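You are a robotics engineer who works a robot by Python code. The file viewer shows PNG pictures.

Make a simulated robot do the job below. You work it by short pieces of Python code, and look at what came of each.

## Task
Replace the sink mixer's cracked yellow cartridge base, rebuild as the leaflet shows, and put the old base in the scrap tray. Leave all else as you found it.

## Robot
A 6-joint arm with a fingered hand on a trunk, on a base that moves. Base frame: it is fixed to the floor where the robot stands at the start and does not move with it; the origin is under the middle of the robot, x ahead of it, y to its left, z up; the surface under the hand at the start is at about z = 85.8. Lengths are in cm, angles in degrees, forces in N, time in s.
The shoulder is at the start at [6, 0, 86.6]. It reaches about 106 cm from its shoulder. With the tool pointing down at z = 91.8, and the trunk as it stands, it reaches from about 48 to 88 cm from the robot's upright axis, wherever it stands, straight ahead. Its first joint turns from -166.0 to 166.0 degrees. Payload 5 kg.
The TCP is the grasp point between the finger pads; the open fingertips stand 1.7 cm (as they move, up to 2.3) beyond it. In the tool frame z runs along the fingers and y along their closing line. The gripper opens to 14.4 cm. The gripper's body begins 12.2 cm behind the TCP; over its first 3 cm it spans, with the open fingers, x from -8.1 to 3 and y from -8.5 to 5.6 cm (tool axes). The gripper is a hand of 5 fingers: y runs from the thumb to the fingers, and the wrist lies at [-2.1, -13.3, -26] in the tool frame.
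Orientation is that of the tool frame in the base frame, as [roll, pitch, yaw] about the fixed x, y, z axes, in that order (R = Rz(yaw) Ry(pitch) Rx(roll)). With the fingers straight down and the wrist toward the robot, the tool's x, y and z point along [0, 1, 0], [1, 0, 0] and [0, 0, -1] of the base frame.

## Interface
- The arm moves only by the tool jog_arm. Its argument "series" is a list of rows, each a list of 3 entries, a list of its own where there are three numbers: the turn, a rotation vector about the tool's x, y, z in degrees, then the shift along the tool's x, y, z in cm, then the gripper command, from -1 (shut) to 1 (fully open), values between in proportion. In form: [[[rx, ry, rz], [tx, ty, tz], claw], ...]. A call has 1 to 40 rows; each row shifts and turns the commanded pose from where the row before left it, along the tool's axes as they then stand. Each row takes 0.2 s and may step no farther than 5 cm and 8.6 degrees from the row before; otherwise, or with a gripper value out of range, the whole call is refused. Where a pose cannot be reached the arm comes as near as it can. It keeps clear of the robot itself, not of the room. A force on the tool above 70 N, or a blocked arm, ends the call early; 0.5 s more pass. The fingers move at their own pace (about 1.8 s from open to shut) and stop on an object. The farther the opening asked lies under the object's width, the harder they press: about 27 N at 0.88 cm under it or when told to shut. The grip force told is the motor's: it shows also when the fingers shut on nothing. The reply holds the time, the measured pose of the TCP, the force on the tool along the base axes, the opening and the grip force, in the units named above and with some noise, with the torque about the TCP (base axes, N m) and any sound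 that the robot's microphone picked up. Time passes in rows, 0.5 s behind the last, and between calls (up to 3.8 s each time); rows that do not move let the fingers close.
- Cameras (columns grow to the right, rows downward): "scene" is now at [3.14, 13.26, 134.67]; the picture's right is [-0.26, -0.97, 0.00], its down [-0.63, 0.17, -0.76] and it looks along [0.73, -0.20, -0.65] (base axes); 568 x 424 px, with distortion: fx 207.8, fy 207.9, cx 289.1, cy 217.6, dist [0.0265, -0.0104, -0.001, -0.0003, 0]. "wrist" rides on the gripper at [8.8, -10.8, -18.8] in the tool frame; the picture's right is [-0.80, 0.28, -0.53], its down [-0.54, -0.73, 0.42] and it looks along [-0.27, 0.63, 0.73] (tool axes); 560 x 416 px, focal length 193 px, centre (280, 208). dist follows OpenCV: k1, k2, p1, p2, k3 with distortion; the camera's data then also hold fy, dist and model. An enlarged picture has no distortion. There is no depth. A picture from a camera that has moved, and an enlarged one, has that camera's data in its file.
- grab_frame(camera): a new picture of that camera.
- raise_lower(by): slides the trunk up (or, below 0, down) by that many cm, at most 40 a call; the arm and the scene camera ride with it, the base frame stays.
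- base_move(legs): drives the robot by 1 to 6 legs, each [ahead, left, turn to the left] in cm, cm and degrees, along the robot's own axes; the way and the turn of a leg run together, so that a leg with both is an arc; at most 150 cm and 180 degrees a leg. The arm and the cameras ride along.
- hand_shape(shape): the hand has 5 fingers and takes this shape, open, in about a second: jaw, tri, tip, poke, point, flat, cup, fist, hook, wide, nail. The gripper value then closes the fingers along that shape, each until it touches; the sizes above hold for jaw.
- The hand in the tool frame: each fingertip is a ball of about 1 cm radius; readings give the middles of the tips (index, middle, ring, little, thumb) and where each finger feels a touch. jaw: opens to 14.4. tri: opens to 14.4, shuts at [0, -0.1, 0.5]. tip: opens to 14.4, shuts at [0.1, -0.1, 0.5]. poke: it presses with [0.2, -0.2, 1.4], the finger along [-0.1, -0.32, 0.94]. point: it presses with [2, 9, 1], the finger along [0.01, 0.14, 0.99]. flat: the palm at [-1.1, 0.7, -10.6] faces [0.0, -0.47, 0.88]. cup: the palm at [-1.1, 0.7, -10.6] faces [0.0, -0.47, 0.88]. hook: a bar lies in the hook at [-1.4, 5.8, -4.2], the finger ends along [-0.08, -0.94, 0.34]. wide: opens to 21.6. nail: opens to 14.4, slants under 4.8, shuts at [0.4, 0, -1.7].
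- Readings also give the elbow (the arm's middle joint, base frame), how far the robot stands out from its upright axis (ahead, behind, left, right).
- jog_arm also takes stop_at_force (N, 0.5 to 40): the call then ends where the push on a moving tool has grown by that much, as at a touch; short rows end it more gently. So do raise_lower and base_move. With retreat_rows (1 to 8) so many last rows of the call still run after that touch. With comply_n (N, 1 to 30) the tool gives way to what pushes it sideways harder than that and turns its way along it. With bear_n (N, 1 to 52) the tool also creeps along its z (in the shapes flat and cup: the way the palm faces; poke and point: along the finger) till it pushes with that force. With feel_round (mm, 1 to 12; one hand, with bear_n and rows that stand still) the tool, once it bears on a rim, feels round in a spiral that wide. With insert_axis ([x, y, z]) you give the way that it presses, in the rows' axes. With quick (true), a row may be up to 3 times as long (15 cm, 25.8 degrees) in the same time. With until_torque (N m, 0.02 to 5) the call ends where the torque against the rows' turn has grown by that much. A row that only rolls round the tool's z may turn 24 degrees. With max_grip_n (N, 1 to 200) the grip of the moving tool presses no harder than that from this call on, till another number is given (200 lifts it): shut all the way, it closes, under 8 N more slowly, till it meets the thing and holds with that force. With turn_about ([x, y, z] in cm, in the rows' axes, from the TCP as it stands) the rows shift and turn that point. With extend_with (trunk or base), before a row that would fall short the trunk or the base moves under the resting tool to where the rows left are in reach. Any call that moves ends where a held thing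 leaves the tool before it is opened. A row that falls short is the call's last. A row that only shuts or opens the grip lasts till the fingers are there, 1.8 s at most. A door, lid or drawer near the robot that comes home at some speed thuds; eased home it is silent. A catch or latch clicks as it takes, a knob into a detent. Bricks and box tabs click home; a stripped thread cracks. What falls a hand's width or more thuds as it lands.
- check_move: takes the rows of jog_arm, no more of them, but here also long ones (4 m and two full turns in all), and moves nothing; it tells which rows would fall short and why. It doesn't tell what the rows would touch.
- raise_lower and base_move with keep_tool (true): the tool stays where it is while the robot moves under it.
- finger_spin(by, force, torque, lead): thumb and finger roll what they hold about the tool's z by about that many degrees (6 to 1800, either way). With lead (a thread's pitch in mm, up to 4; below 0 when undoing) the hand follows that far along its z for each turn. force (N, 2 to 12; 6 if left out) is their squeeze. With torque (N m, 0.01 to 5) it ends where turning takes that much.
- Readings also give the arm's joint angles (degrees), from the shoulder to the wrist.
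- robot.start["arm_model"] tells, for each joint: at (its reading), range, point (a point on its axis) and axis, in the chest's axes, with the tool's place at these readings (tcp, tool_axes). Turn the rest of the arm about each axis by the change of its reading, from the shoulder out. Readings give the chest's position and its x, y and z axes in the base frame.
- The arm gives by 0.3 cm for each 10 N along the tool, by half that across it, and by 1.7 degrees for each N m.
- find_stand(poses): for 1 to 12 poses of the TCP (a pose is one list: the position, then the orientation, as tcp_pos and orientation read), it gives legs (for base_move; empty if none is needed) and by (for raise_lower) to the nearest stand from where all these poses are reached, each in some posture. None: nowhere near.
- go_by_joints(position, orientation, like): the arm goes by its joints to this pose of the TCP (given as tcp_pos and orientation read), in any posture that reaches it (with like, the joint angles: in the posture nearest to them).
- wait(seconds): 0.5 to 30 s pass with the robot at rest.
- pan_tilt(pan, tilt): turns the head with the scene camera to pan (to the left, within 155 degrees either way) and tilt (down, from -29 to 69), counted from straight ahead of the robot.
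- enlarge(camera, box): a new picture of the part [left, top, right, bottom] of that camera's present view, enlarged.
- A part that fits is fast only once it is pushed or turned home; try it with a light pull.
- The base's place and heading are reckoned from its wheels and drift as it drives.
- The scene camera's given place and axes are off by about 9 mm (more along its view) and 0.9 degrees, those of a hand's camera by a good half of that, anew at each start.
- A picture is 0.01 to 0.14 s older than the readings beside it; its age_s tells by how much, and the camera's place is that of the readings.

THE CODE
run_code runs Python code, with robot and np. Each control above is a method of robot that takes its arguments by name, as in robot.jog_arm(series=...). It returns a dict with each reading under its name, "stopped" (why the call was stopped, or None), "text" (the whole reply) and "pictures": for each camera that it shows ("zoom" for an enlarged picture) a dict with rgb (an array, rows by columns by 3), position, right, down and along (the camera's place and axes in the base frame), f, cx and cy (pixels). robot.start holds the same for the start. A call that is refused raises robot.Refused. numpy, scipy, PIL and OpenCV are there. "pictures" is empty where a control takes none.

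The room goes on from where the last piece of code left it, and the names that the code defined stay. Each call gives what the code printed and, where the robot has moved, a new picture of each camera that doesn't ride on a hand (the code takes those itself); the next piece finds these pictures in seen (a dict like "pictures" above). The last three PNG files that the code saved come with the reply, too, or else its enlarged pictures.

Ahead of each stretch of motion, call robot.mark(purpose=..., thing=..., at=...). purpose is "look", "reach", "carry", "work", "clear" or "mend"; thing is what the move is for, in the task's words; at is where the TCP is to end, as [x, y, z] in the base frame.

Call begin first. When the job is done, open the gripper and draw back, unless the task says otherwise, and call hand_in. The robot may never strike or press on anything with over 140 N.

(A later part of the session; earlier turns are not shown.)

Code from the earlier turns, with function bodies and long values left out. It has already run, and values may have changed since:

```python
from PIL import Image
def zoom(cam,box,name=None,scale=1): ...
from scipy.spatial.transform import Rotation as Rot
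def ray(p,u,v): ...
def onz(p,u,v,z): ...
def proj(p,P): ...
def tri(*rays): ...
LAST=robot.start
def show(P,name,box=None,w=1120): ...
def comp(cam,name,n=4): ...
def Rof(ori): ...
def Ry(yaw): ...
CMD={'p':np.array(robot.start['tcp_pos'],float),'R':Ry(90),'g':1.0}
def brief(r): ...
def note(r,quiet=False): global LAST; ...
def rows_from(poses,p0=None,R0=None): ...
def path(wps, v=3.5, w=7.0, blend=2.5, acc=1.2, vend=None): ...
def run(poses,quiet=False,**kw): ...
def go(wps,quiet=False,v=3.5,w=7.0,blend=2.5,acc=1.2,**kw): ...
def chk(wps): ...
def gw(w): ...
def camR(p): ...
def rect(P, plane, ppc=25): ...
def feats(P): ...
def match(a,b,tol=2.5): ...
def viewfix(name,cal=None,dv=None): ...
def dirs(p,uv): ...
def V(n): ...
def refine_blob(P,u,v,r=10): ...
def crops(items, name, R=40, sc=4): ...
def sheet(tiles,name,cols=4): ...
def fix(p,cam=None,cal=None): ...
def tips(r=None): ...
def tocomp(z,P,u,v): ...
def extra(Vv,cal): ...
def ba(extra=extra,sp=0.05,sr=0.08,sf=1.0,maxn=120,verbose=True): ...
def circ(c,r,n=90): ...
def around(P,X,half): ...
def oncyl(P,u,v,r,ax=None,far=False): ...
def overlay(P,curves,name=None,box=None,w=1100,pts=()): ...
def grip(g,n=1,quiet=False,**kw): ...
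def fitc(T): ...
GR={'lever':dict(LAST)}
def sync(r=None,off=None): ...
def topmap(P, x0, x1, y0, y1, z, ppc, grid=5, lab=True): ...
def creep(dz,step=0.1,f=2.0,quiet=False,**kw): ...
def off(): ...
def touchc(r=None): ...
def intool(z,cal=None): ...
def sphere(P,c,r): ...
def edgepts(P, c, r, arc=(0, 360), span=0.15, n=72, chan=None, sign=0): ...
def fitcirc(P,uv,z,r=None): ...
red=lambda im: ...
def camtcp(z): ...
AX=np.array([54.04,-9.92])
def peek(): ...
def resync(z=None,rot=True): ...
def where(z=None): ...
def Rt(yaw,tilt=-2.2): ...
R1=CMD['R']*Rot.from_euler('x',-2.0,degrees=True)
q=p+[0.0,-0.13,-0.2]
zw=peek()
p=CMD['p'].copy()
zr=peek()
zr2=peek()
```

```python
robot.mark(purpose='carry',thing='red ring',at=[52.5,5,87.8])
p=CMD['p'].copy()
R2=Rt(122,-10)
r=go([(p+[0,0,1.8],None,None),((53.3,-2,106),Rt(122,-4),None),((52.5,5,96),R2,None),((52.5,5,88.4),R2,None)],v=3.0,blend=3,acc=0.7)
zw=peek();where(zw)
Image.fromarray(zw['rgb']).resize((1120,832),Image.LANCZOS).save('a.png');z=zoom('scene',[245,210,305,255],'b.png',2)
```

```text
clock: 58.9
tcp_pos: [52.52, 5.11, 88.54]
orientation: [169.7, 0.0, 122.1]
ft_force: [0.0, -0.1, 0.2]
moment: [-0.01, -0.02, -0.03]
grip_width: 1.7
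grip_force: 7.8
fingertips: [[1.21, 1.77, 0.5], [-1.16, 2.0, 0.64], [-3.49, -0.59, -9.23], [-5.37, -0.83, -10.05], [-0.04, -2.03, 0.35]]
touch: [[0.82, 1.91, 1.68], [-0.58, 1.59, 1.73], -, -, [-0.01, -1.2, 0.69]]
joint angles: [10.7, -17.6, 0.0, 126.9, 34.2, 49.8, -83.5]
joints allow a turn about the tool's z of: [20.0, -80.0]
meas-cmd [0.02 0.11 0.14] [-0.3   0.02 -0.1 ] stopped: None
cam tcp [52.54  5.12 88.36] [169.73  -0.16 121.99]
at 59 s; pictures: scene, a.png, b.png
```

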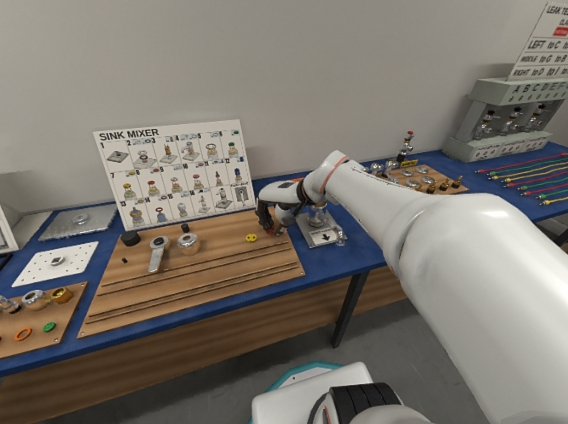

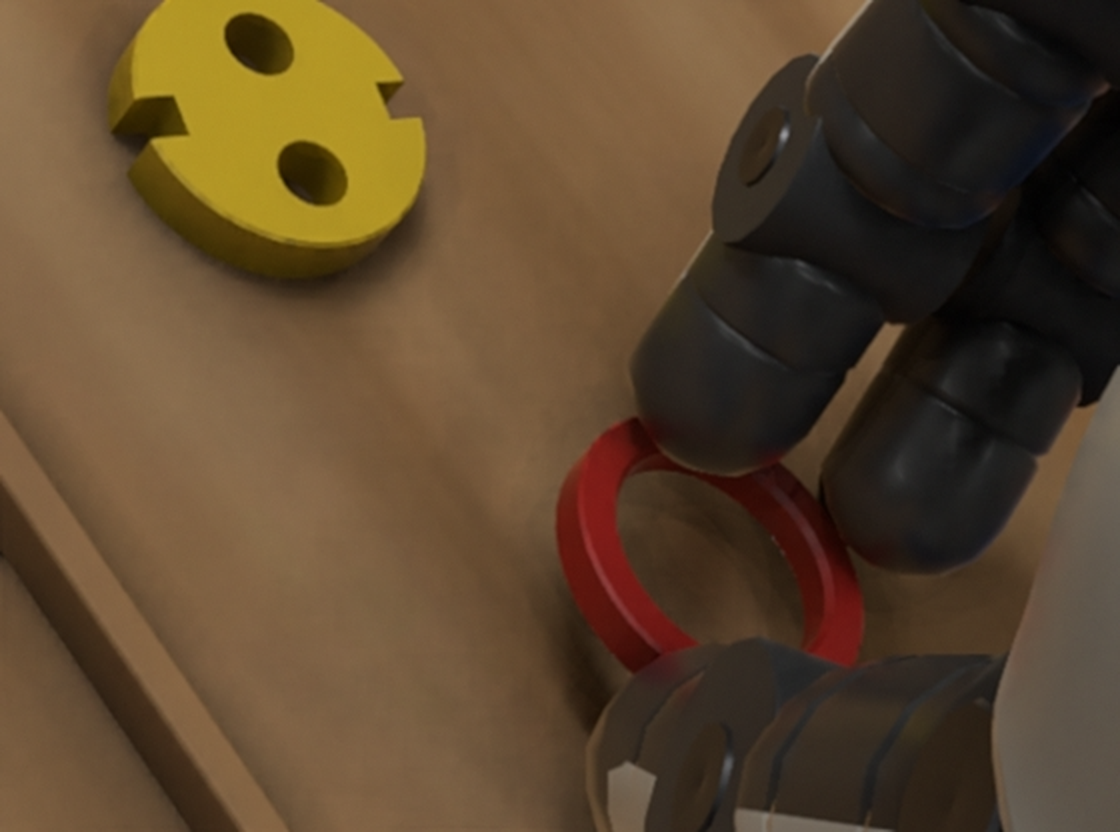

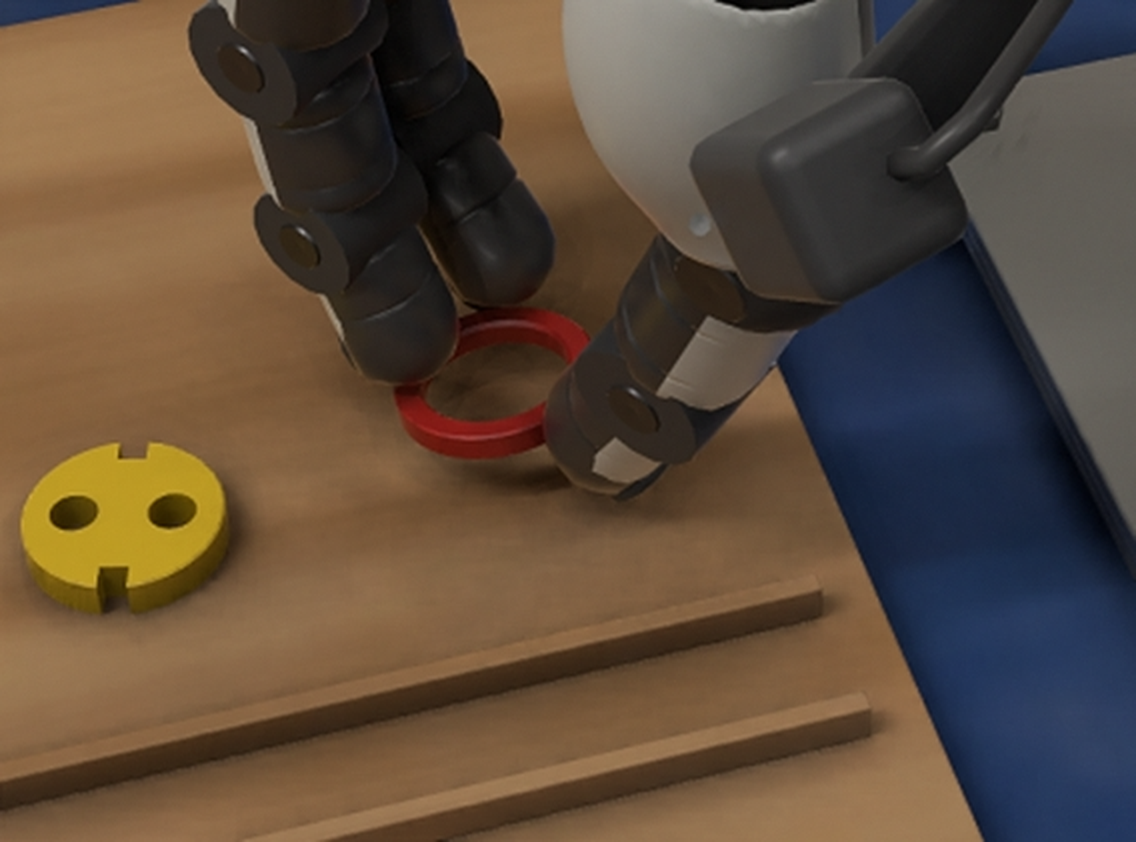

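```python
r=creep(-0.9,0.1,1.5)
where()
robot.mark(purpose='clear',thing='red ring',at=[52.5,5,92])
r=grip(gw(4.2),1,quiet=True)
p=CMD['p'].copy()
r=go([(p+[0,0,5],Rt(118,-5),gw(5))],v=2.5)
zring=peek();where(zring)
Image.fromarray(zring['rgb']).resize((1120,832),Image.LANCZOS).save('a.png');zw=zoom('wrist',[170,190,310,300],'b.png',2)
```

```text
clock: 60.9
tcp_pos: [52.55, 5.1, 87.93]
orientation: [169.7, -0.1, 122.1]
ft_force: [-1.2, -0.6, 1.4]
moment: [-0.02, 0.07, -0.02]
grip_width: 1.7
grip_force: 8.2
shape: tri
fingertips: [[1.21, 1.77, 0.5], [-1.16, 2.0, 0.64], [-3.49, -0.59, -9.23], [-5.37, -0.83, -10.05], [-0.04, -2.03, 0.35]]
touch: [[0.8, 1.92, 1.64], [-0.58, 1.59, 1.64], -, -, [0.08, -1.39, 0.87]]
joint angles: [10.6, -17.3, 0.0, 127.2, 34.7, 49.3, -83.9]
elbow: [-0.86, 0.98, 121.52]
joints allow a turn about the tool's z of: [20.0, -80.0]
trunk travel left (down, up): [-27.5, 31.5]
robot x, y, heading: [0.24, -0.16, 0.2]
stands out: [59.6, 31.9, 31.9, 31.9]
chest position: [0.03, 0.03, 86.57]
chest axes: [[1.0, 0.0, -0.0002], [0.0, 1.0, -0.0004], [0.0002, 0.0004, 1.0]]
head pan, tilt: [-15.0, 40.8]
stopped in row 7: the force on the tool changed by as much as was asked; the commanded pose now lies on the row's line, as far along as the tool got
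meas-cmd [0.05 0.1  0.43] [-0.3   0.12 -0.08] stopped: stopped in row 7: the force on the tool changed by as much as was asked; the commanded pose now lies on the row's line, as far along as the tool got
cam tcp [52.45  5.19 87.87] [169.86  -0.13 121.89]
clock: 64.0
tcp_pos: [52.53, 5.23, 92.9]
orientation: [174.7, 0.2, 117.7]
ft_force: [0.0, 0.2, -0.3]
moment: [-0.01, 0.01, 0.0]
grip_width: 5.01
grip_force: 0.2
fingertips: [[1.16, 3.38, 0.59], [-1.21, 3.51, 0.56], [-3.47, -1.05, -7.79], [-5.17, -1.19, -8.85], [0.05, -3.54, 0.36]]
joint angles: [6.8, -18.1, 0.0, 118.8, 17.0, 54.7, -64.3]
joints allow a turn about the tool's z of: [190.0, -90.0]
meas-cmd [0.03 0.23 0.11] [-0.3  -0.23  0.28] stopped: None
cam tcp [52.5   5.21 92.83] [174.8    0.16 117.8 ]
at 64 s; pictures: scene, a.png, b.png
```

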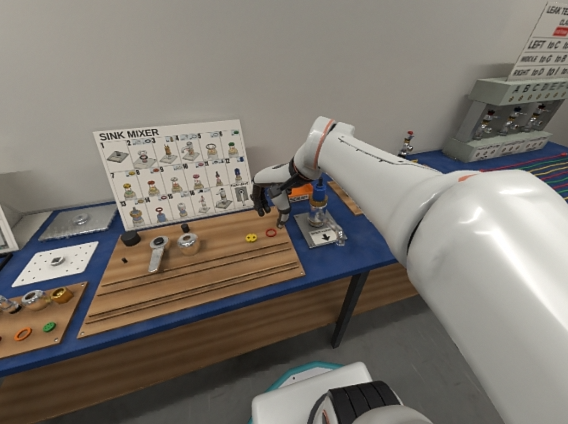

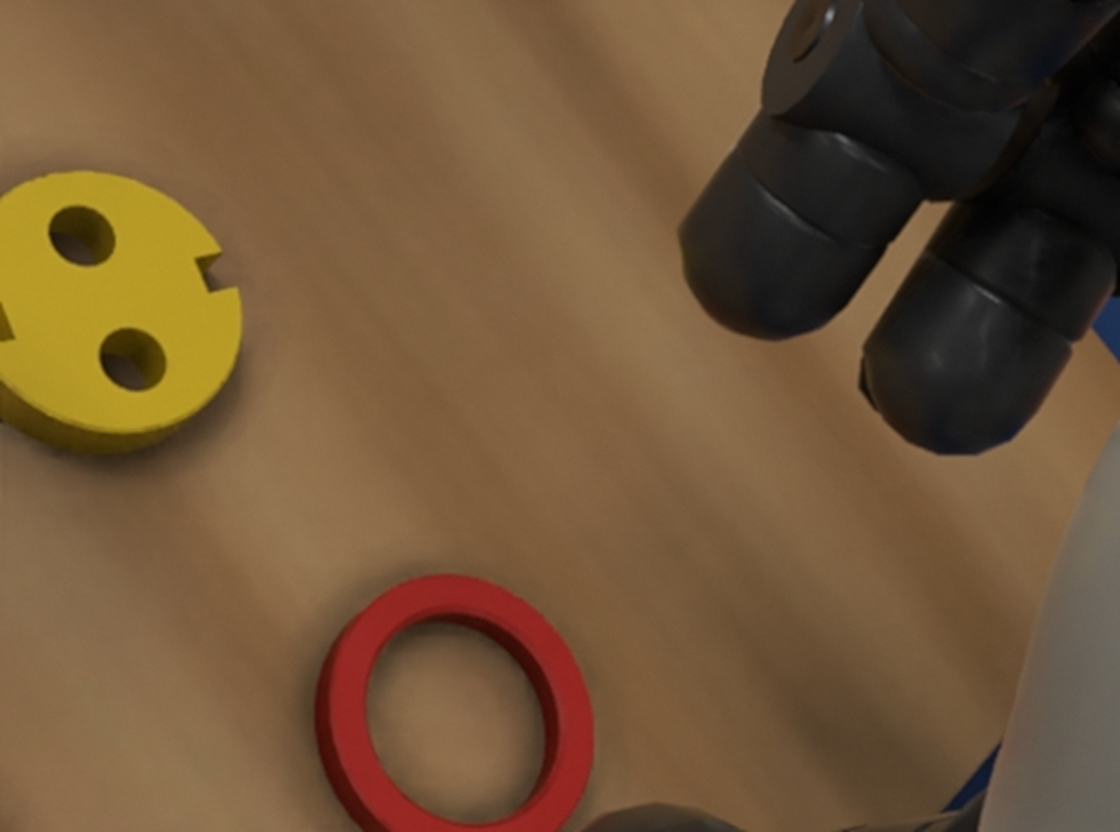

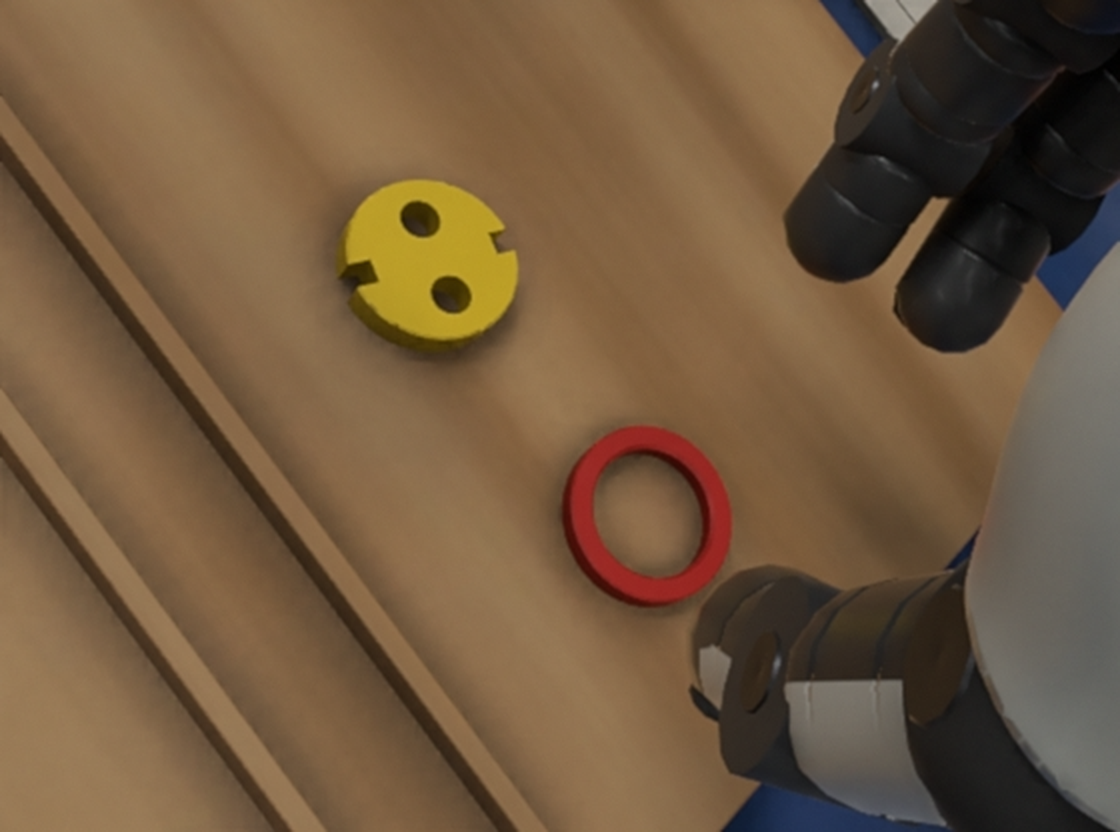

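```python
ZRING=zw
robot.mark(purpose='reach',thing='brass nut',at=[54.04,-9.92,96.1])
note(robot.hand_shape(shape='tip'));CMD['g']=1.0
CMD['p']=CMD['p']+[0,0.1,0]
r=go([((53,3,104),Rt(116,-2),gw(10)),((53.8,-3,106),Rt(114,0),gw(8)),((*AX,105.5),Rt(112,0),gw(7))],blend=4)
zw=zoom('wrist',[215,185,335,275],'a.png',2);where(zw);z=zoom('scene',[275,115,375,215],'b.png',2)
```

```text
clock: 64.9
tcp_pos: [52.53, 5.21, 92.88]
orientation: [174.7, 0.4, 117.7]
ft_force: [0.4, 0.3, 0.7]
moment: [0.03, -0.02, -0.04]
grip_width: 13.6
grip_force: 0.1
fingertips: [[0.16, 8.0, 0.31], [-1.26, -0.61, -6.18], [-3.47, -1.05, -7.79], [-5.17, -1.19, -8.85], [-0.01, -8.08, 0.3]]
joint angles: [6.8, -18.1, 0.0, 118.9, 17.1, 54.6, -64.4]
clock: 67.9
tcp_pos: [53.97, -9.76, 105.63]
orientation: [179.5, -0.2, 112.1]
ft_force: [1.3, 0.3, 0.0]
moment: [0.0, 0.0, -0.01]
grip_width: 6.8
grip_force: 0.1
fingertips: [[-0.02, 4.38, 0.58], [-1.22, -0.54, -6.85], [-3.47, -1.03, -7.92], [-5.17, -1.19, -8.85], [0.02, -4.51, 0.35]]
joint angles: [25.0, -6.6, 0.0, 88.9, 3.1, 85.8, -74.5]
joints allow a turn about the tool's z of: [140.0, -70.0]
meas-cmd [-0.07  0.16  0.13] [-0.5  0.2 -0.1] stopped: None
cam tcp [ 54.    -9.74 105.55] [179.55  -0.13 111.99]
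at 68 s; pictures: scene, a.png, b.png
```

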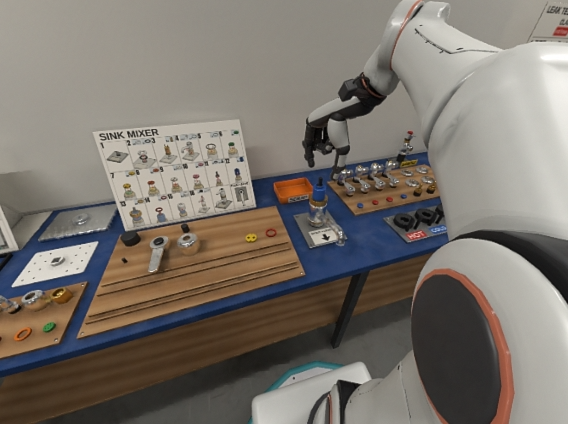

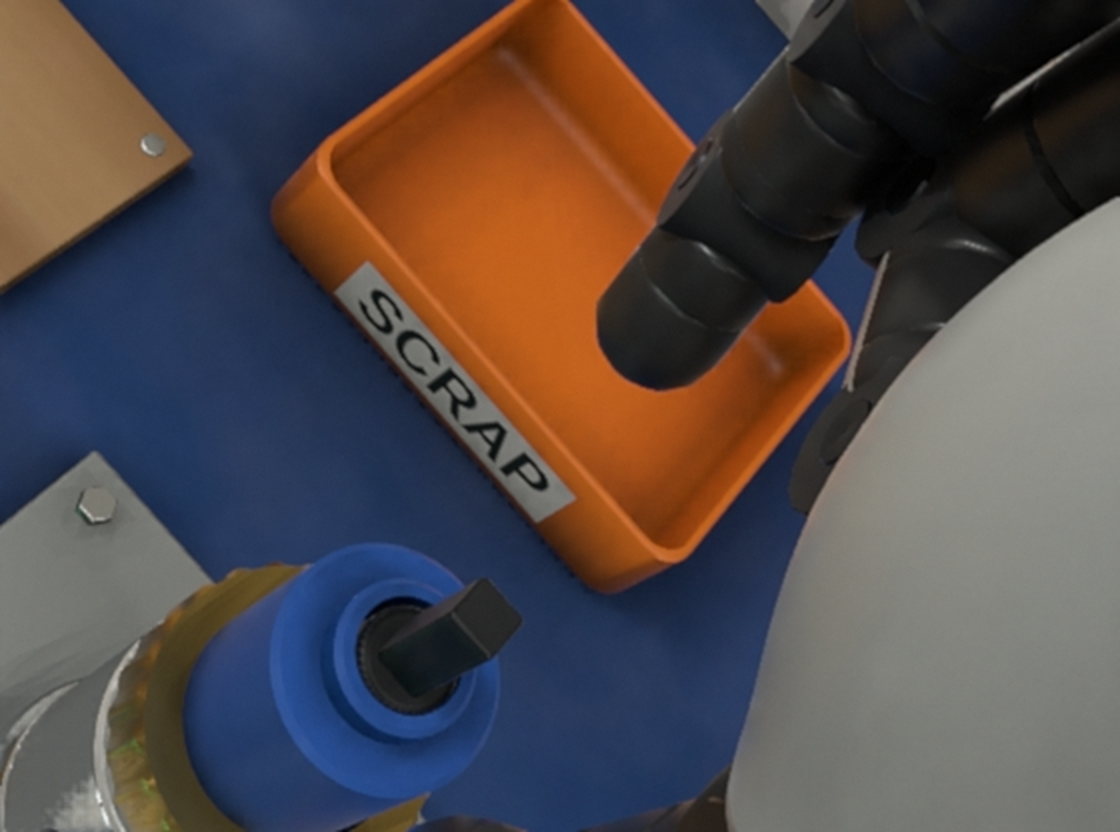

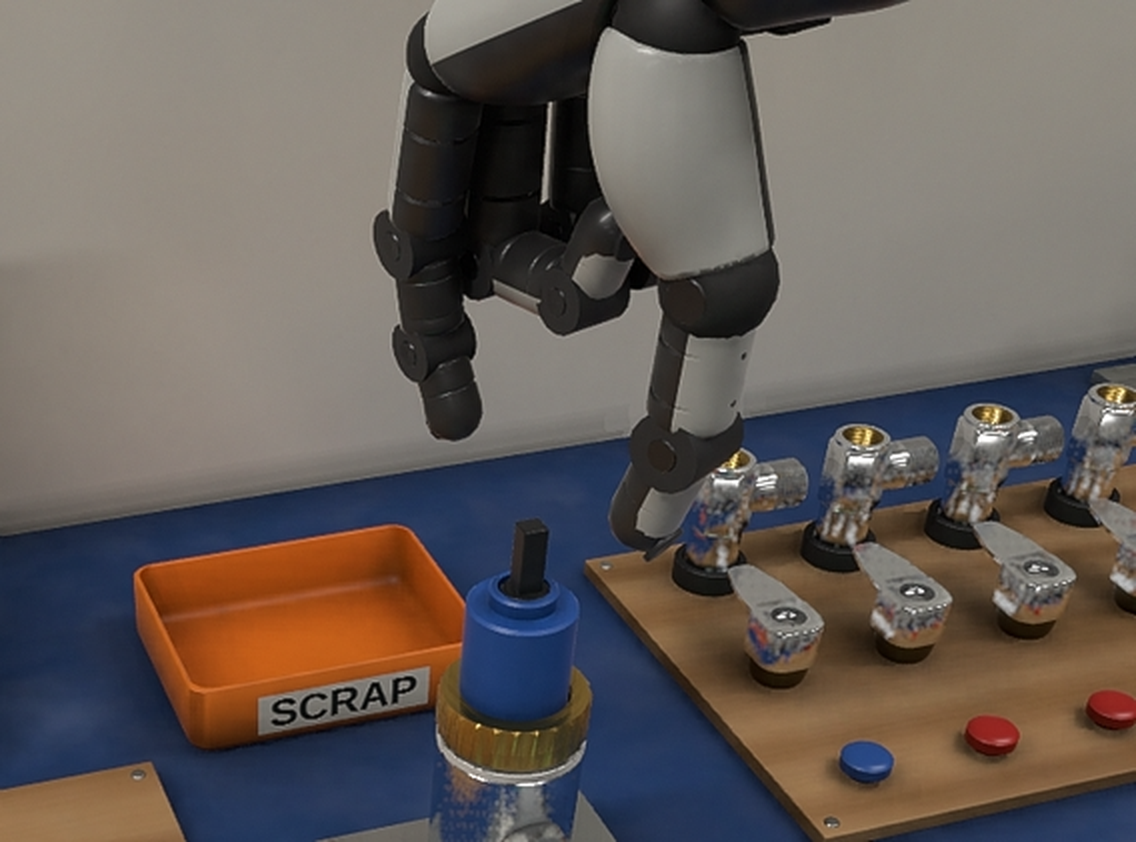

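```python
def Rb(yaw,tx=0,ty=0): return Ry(yaw)*Rot.from_euler('xy',[tx,ty],degrees=True)
RN=Rb(105,0.3,6)
# tips' middle lies 0.47 along the tool's z
tn=np.r_[AX,95.55]-RN.apply([0,-0.05,0.47])+[0.03,-0.12,0]
print(tn)
r=go([(tn+[0,0,4.5],RN,gw(6.8)),(tn,RN,gw(6.6))],v=1.5,stop_at_force=3)
zw=peek();where(zw);print(tips()[[0,1,4]])
Image.fromarray(zw['rgb']).resize((1120,832),Image.LANCZOS).save('a.png');z=zoom('scene',[290,160,360,215],'b.png',2)
```

```text
[ 54.13 -10.07  96.02]
clock: 72.5
tcp_pos: [54.03, -9.86, 96.51]
orientation: [179.9, -5.9, 105.1]
ft_force: [-0.2, -0.2, 1.9]
moment: [0.0, -0.03, 0.02]
grip_width: 6.67
grip_force: 0.1
shape: tip
fingertips: [[-0.01, 4.41, 0.63], [-1.18, -0.53, -6.66], [-3.52, -1.05, -7.78], [-5.17, -1.23, -8.72], [0.04, -4.5, 0.43]]
touch: [-, [-1.02, 0.58, -3.52], -, -, -]
joint angles: [26.6, -7.3, 0.0, 102.8, 11.6, 72.8, -69.6]
elbow: [5.47, 0.17, 122.18]
joints allow a turn about the tool's z of: [150.0, -80.0]
trunk travel left (down, up): [-27.5, 31.5]
robot x, y, heading: [0.24, -0.16, 0.2]
stands out: [61.4, 31.9, 31.9, 31.9]
chest position: [0.05, -0.0, 86.56]
chest axes: [[1.0, 0.0, -0.0004], [0.0, 1.0, 0.0], [0.0004, 0.0, 1.0]]
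head pan, tilt: [-15.0, 40.8]
stopped in row 8: the force on the tool changed by as much as was asked; the commanded pose now lies on the row's line, as far along as the tool got
meas-cmd [-0.1   0.21  0.49] [-0.39 -0.1  -0.1 ] stopped: stopped in row 8: the force on the tool changed by as much as was asked; the commanded pose now lies on the row's line, as far along as the tool got
cam tcp [ 54.21 -10.04  96.5 ] [179.78  -5.91 105.06]
[[ 58.27  -8.66  95.89]
 [ 53.99 -11.8  103.01]
 [ 49.66 -10.95  96.08]]
at 72 s; pictures: scene, a.png, b.png
```

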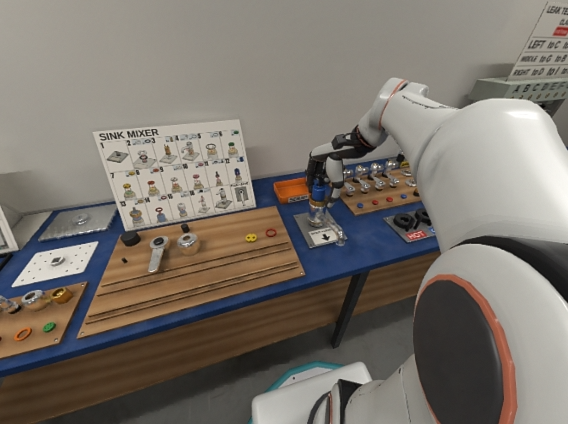

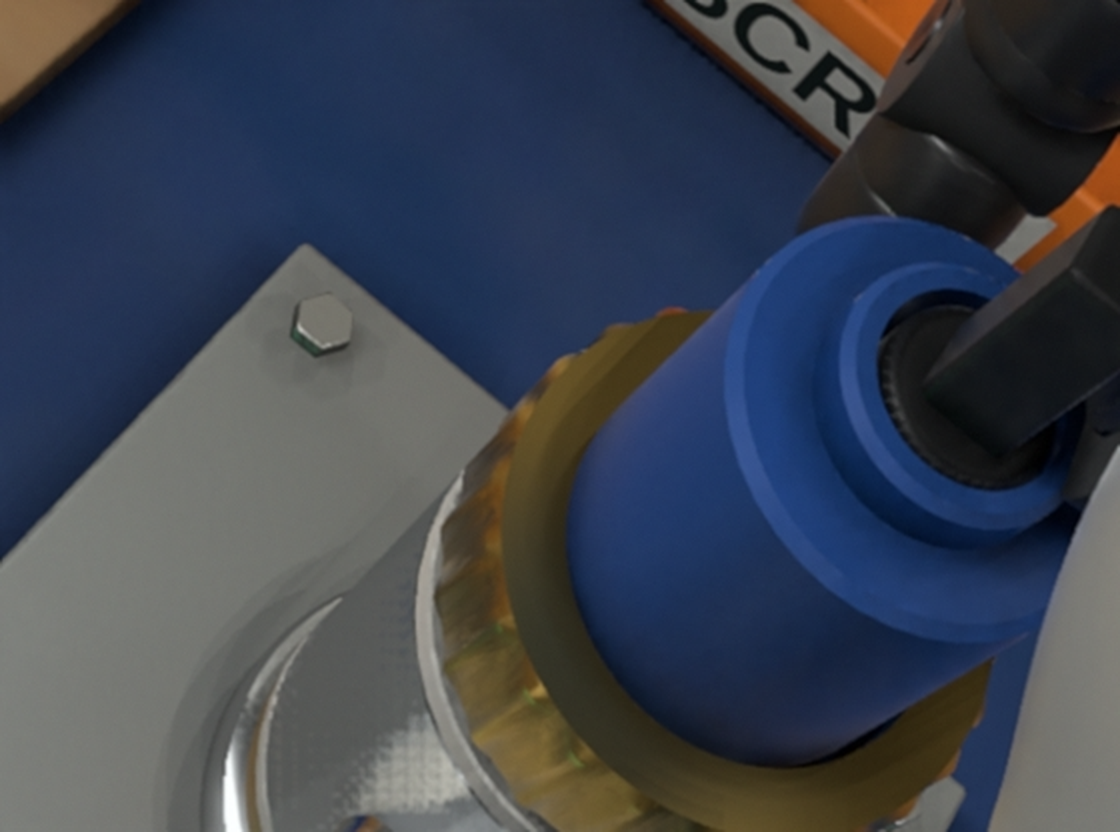

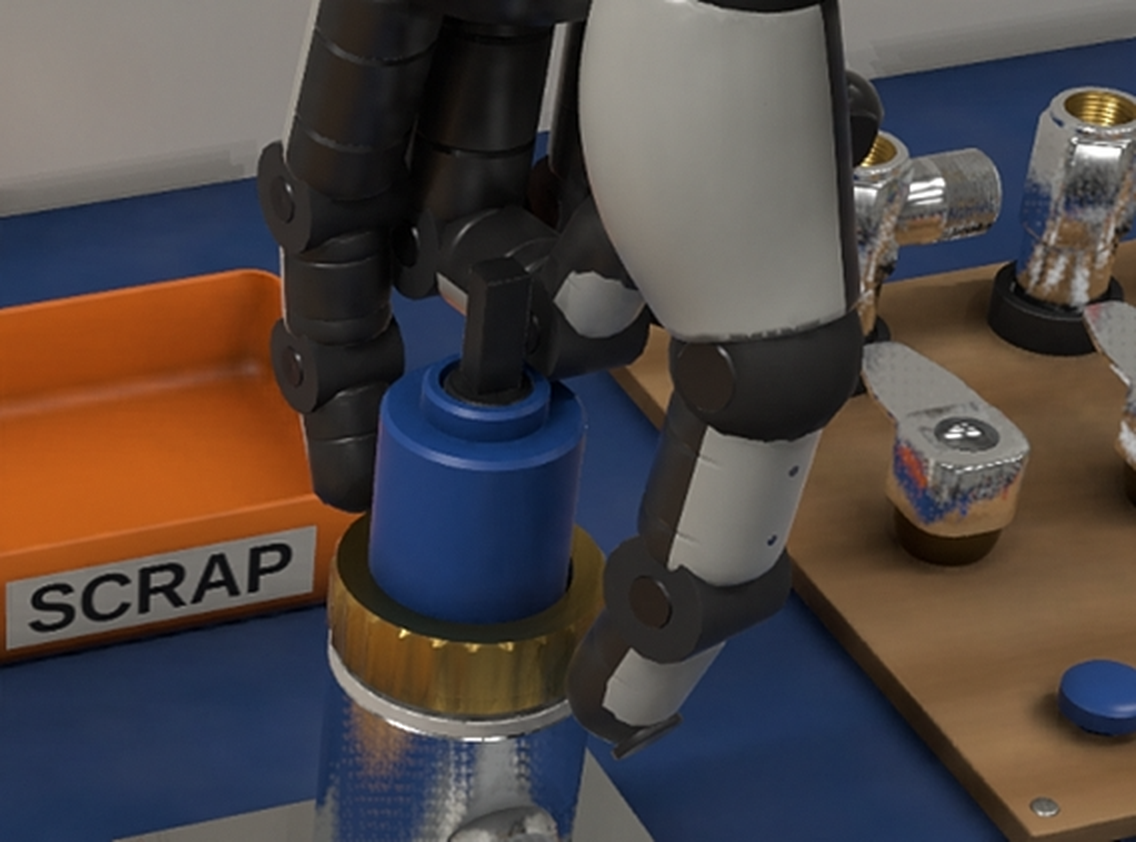

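```python
CMD['p']=np.array([54.13,-10.07,96.48]); CMD['g']=gw(6.6)
RN=Rb(105,-1.0,7.5)
r=go([(CMD['p']+[0,0.05,-0.25],RN,gw(6.2))],v=0.12,acc=0.2,w=1.0,stop_at_force=5)
zw=peek();where(zw);print(tips()[[0,1,4]])
z=zoom('scene',[290,160,360,215],'b.png',2)
```

```text
clock: 73.5
tcp_pos: [54.14, -10.18, 96.26]
orientation: [178.8, -7.3, 105.2]
ft_force: [1.4, -1.0, 4.5]
moment: [-0.01, 0.01, 0.01]
grip_width: 6.15
grip_force: 0.0
fingertips: [[-0.04, 4.18, 0.56], [-1.16, -0.6, -6.72], [-3.53, -0.96, -7.79], [-5.14, -1.18, -8.75], [0.0, -4.1, 0.44]]
touch: [-, [-1.01, 0.58, -3.31], -, -, -]
joint angles: [27.7, -7.0, 0.0, 103.3, 13.7, 73.2, -71.2]
joints allow a turn about the tool's z of: [150.0, -80.0]
meas-cmd [ 0.01 -0.16  0.03] [-0.17 -0.2  -0.2 ] stopped: None
cam tcp [ 54.15 -10.09  96.27] [178.76  -7.3  105.28]
[[ 58.18  -9.06  95.79]
 [ 53.95 -12.31 102.76]
 [ 50.18 -11.19  95.74]]
at 74 s; pictures: scene, b.png
```

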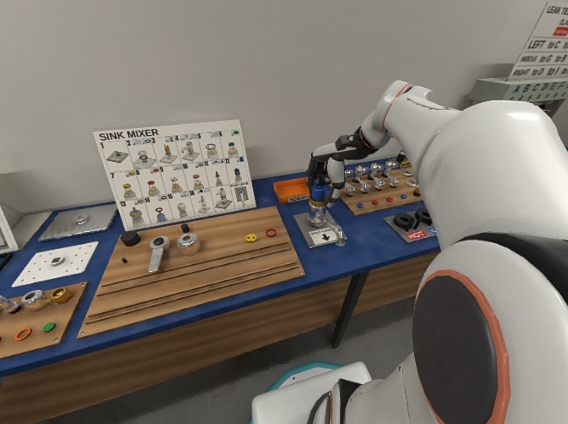

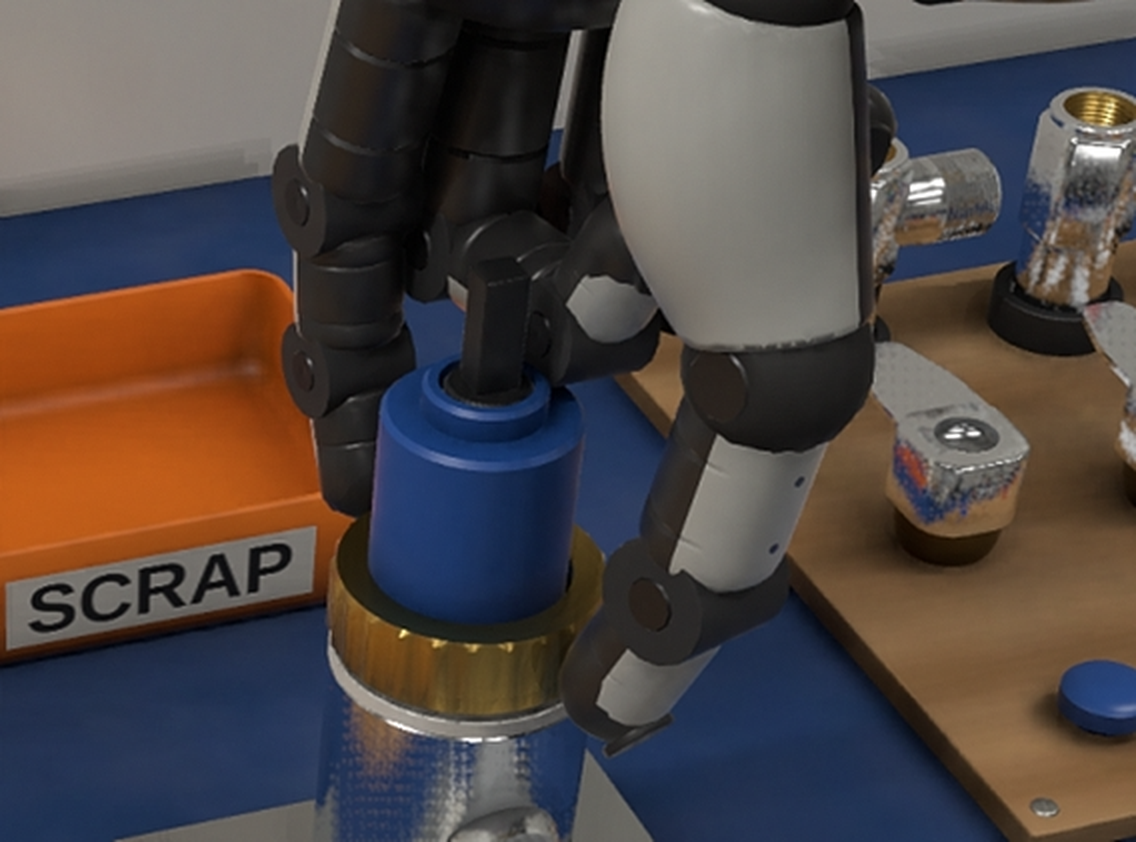

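```python
robot.mark(purpose='work',thing='brass nut',at=[54.1,-10.0,97])
zb=zoom('scene',[300,180,340,210]);zwb=peek()
r=note(robot.finger_spin(by=-180,force=10,torque=0.8,lead=-2),quiet=True);print(r['text'])
zw=peek();where(zw)
za=zoom('scene',[300,180,340,210])
Image.fromarray(np.hstack([zb['rgb'],za['rgb']])).resize((1704,632),Image.LANCZOS).save('b.png')
Image.fromarray(np.hstack([zwb['rgb'],zw['rgb']])).resize((1680,624),Image.LANCZOS).save('a.png')
```

```text
clock: 115.3
tcp_pos: [53.7, -9.0, 97.75]
orientation: [174.0, -9.7, 117.9]
ft_force: [4.2, -2.3, -1.5]
mean force: [0.98, -2.59, 0.75]
moment: [0.13, 0.17, 0.03]
grip_width: 9.5
grip_force: 0.1
shape: tip
fingertips: [[0.06, 5.76, 0.64], [-1.14, -0.43, -6.15], [-3.53, -1.01, -7.91], [-5.2, -1.16, -8.77], [0.02, -5.86, 0.31]]
touch: [-, [-0.62, 0.51, -3.93], -, -, -]
joint angles: [31.0, -4.2, 0.0, 100.3, 18.8, 84.4, -89.4]
elbow: [7.13, -0.74, 122.04]
trunk travel left (down, up): [-27.5, 31.5]
robot x, y, heading: [0.24, -0.16, 0.2]
stands out: [61.0, 31.9, 31.9, 31.9]
chest position: [0.09, -0.01, 86.56]
chest axes: [[1.0, 0.0001, -0.0009], [-0.0001, 1.0, 0.0002], [0.0009, -0.0002, 1.0]]
head pan, tilt: [-15.0, 40.8]
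fingers rolled: -180.0
strokes: 4
cam tcp [53.7  -9.04 97.76] [174.11  -9.73 117.82]
at 115 s; pictures: scene, b.png, a.png
```

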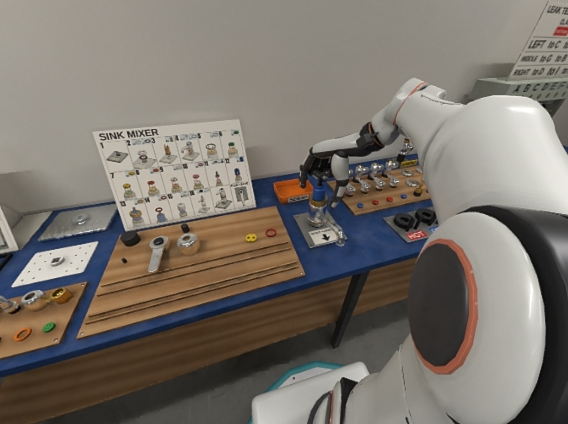

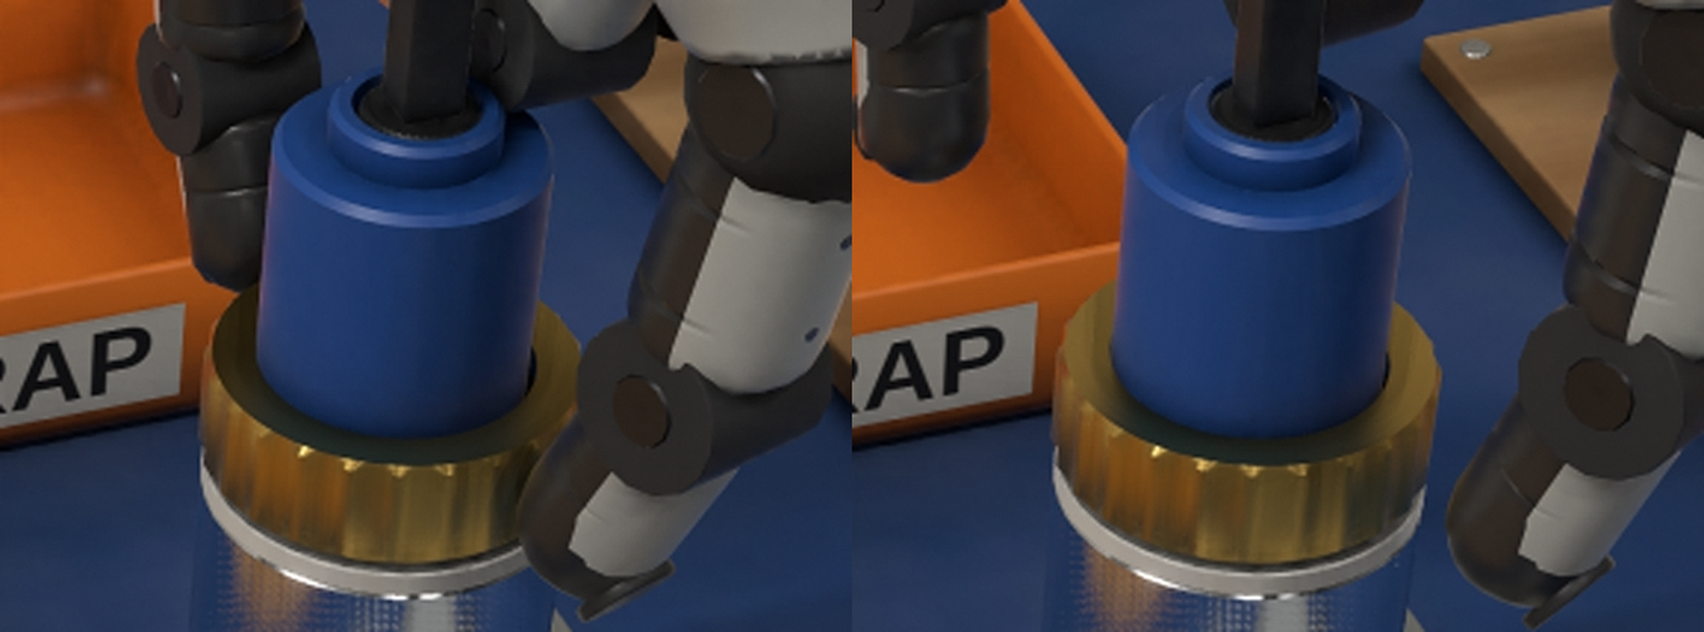

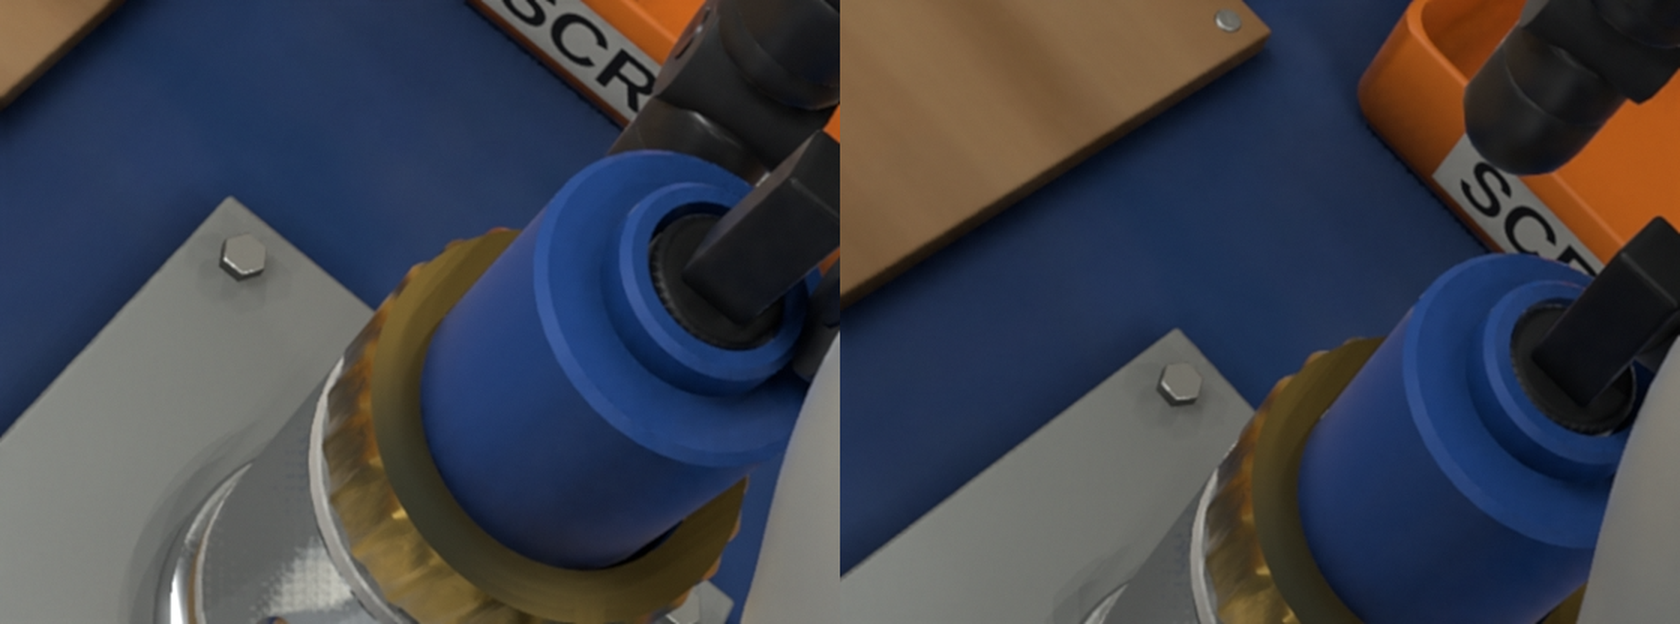

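```python
resync(zw);CMD['g']=gw(9.5)
robot.mark(purpose='mend',thing='brass nut',at=[54.04,-9.92,105.5])
p=CMD['p'].copy()
r=go([(p+[0,-0.45,1.0],None,None),(p+[0.1,-0.6,5],Rb(112,-2,7),None),((*AX,105.5),Rb(100,0,0),None)],v=2.0,blend=1)
where()
for y0,y1 in((-20,175),(0,175),(10,180)):
    poses=[(np.r_[AX,105.5],Ry(y),0) for y in np.linspace(100,y0,12)]+[(np.r_[AX,96],Ry(y0),0)]+[(np.r_[AX,96],Ry(y),0) for y in np.linspace(y0,y1,20)]
    print(y0,y1,robot.check_move(series=rows_from(poses))['text'])
z=zoom('scene',[290,160,360,215],'b.png',2)
```

```text
resync [-0.43  0.99  1.53] [174.11  -9.73 117.82]
clock: 117.2
tcp_pos: [53.86, -9.79, 105.69]
orientation: [-180.0, 0.2, 100.0]
ft_force: [-0.4, 0.0, 0.3]
moment: [0.0, 0.0, 0.0]
grip_width: 9.5
grip_force: 0.1
fingertips: [[0.06, 5.76, 0.64], [-1.25, -0.57, -6.71], [-3.53, -1.01, -7.91], [-5.2, -1.16, -8.77], [0.02, -5.86, 0.31]]
joint angles: [22.0, -9.9, 0.0, 91.8, -2.1, 78.8, -57.2]
joints allow a turn about the tool's z of: [130.0, -80.0]
meas-cmd [-0.18  0.13  0.19] [ 0.  -0.2 -0. ] stopped: None
cam tcp [ 54.    -9.82 105.62] [179.98   0.18 100.11]
-20 175 every row is in reach
fingertips at the last pose, as now bent (base frame): [[54.6, -4.2, 95.5], [55.2, -10.5, 102.8], [57.5, -11.1, 104.1], [59.1, -11.5, 105.0], [53.5, -15.7, 95.8]]
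0 175 every row is in reach
fingertips at the last pose, as now bent (base frame): [[54.5, -4.2, 95.5], [55.2, -10.5, 102.8], [57.5, -11.1, 104.1], [59.1, -11.4, 105.0], [53.5, -15.7, 95.8]]
10 180 every row is in reach
fingertips at the last pose, as now bent (base frame): [[54.0, -4.1, 95.5], [55.2, -10.4, 102.8], [57.6, -10.8, 104.1], [59.2, -11.0, 105.0], [54.1, -15.7, 95.8]]
at 117 s; pictures: scene, b.png
```

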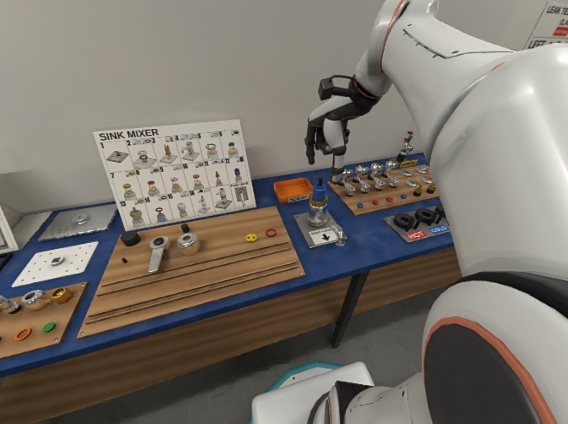

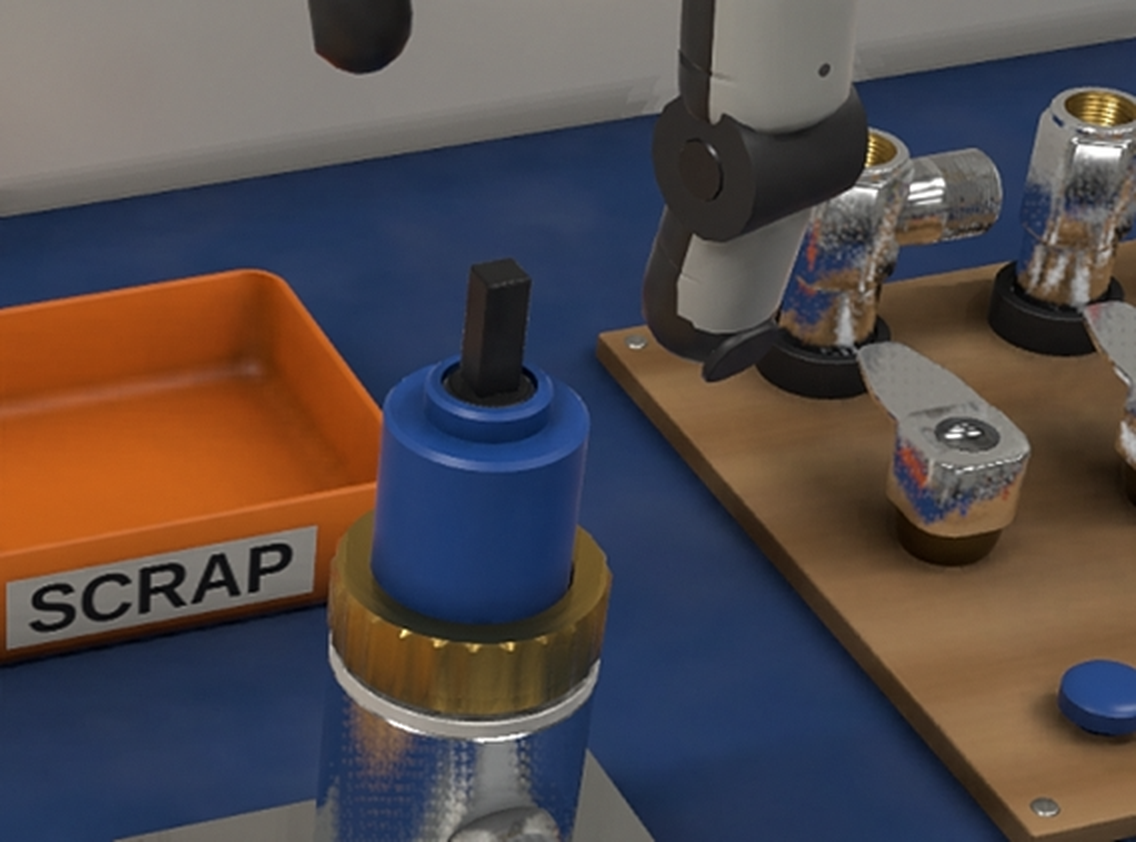

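```python
robot.mark(purpose='reach',thing='brass nut',at=[54.04,-9.92,95.95])
note(robot.hand_shape(shape='tri'),quiet=True);CMD['g']=1.0
CMD['p']=CMD['p']+[-0.06,0.1,0.1]
r=go([((*AX,103),Ry(35),gw(8)),((*AX,99.5),Ry(-10),gw(7)),((*AX,95.95),Ry(-10),gw(6.4))],v=3.0,w=8.0,blend=1.5)
zw=peek();where(zw)
Image.fromarray(zw['rgb']).resize((1120,832),Image.LANCZOS).save('a.png');z=zoom('scene',[290,160,360,215],'b.png',2)
```

```text
clock: 122.2
tcp_pos: [54.02, -10.01, 96.06]
orientation: [179.5, -0.2, -9.8]
ft_force: [0.2, -0.9, 0.2]
moment: [-0.03, -0.03, -0.02]
grip_width: 6.39
grip_force: 0.2
fingertips: [[1.13, 4.18, 0.56], [-1.22, 4.22, 0.55], [-3.43, -1.0, -7.91], [-5.2, -1.16, -8.77], [0.04, -4.25, 0.37]]
joint angles: [-4.4, 5.1, 0.0, 89.7, -75.0, 116.1, 65.6]
joints allow a turn about the tool's z of: [40.0, -200.0]
meas-cmd [-0.02 -0.09  0.11] [-0.5  0.2 -0.2] stopped: None
cam tcp [ 54.23 -10.11  95.89] [179.68  -0.21  -9.85]
at 122 s; pictures: scene, a.png, b.png
```

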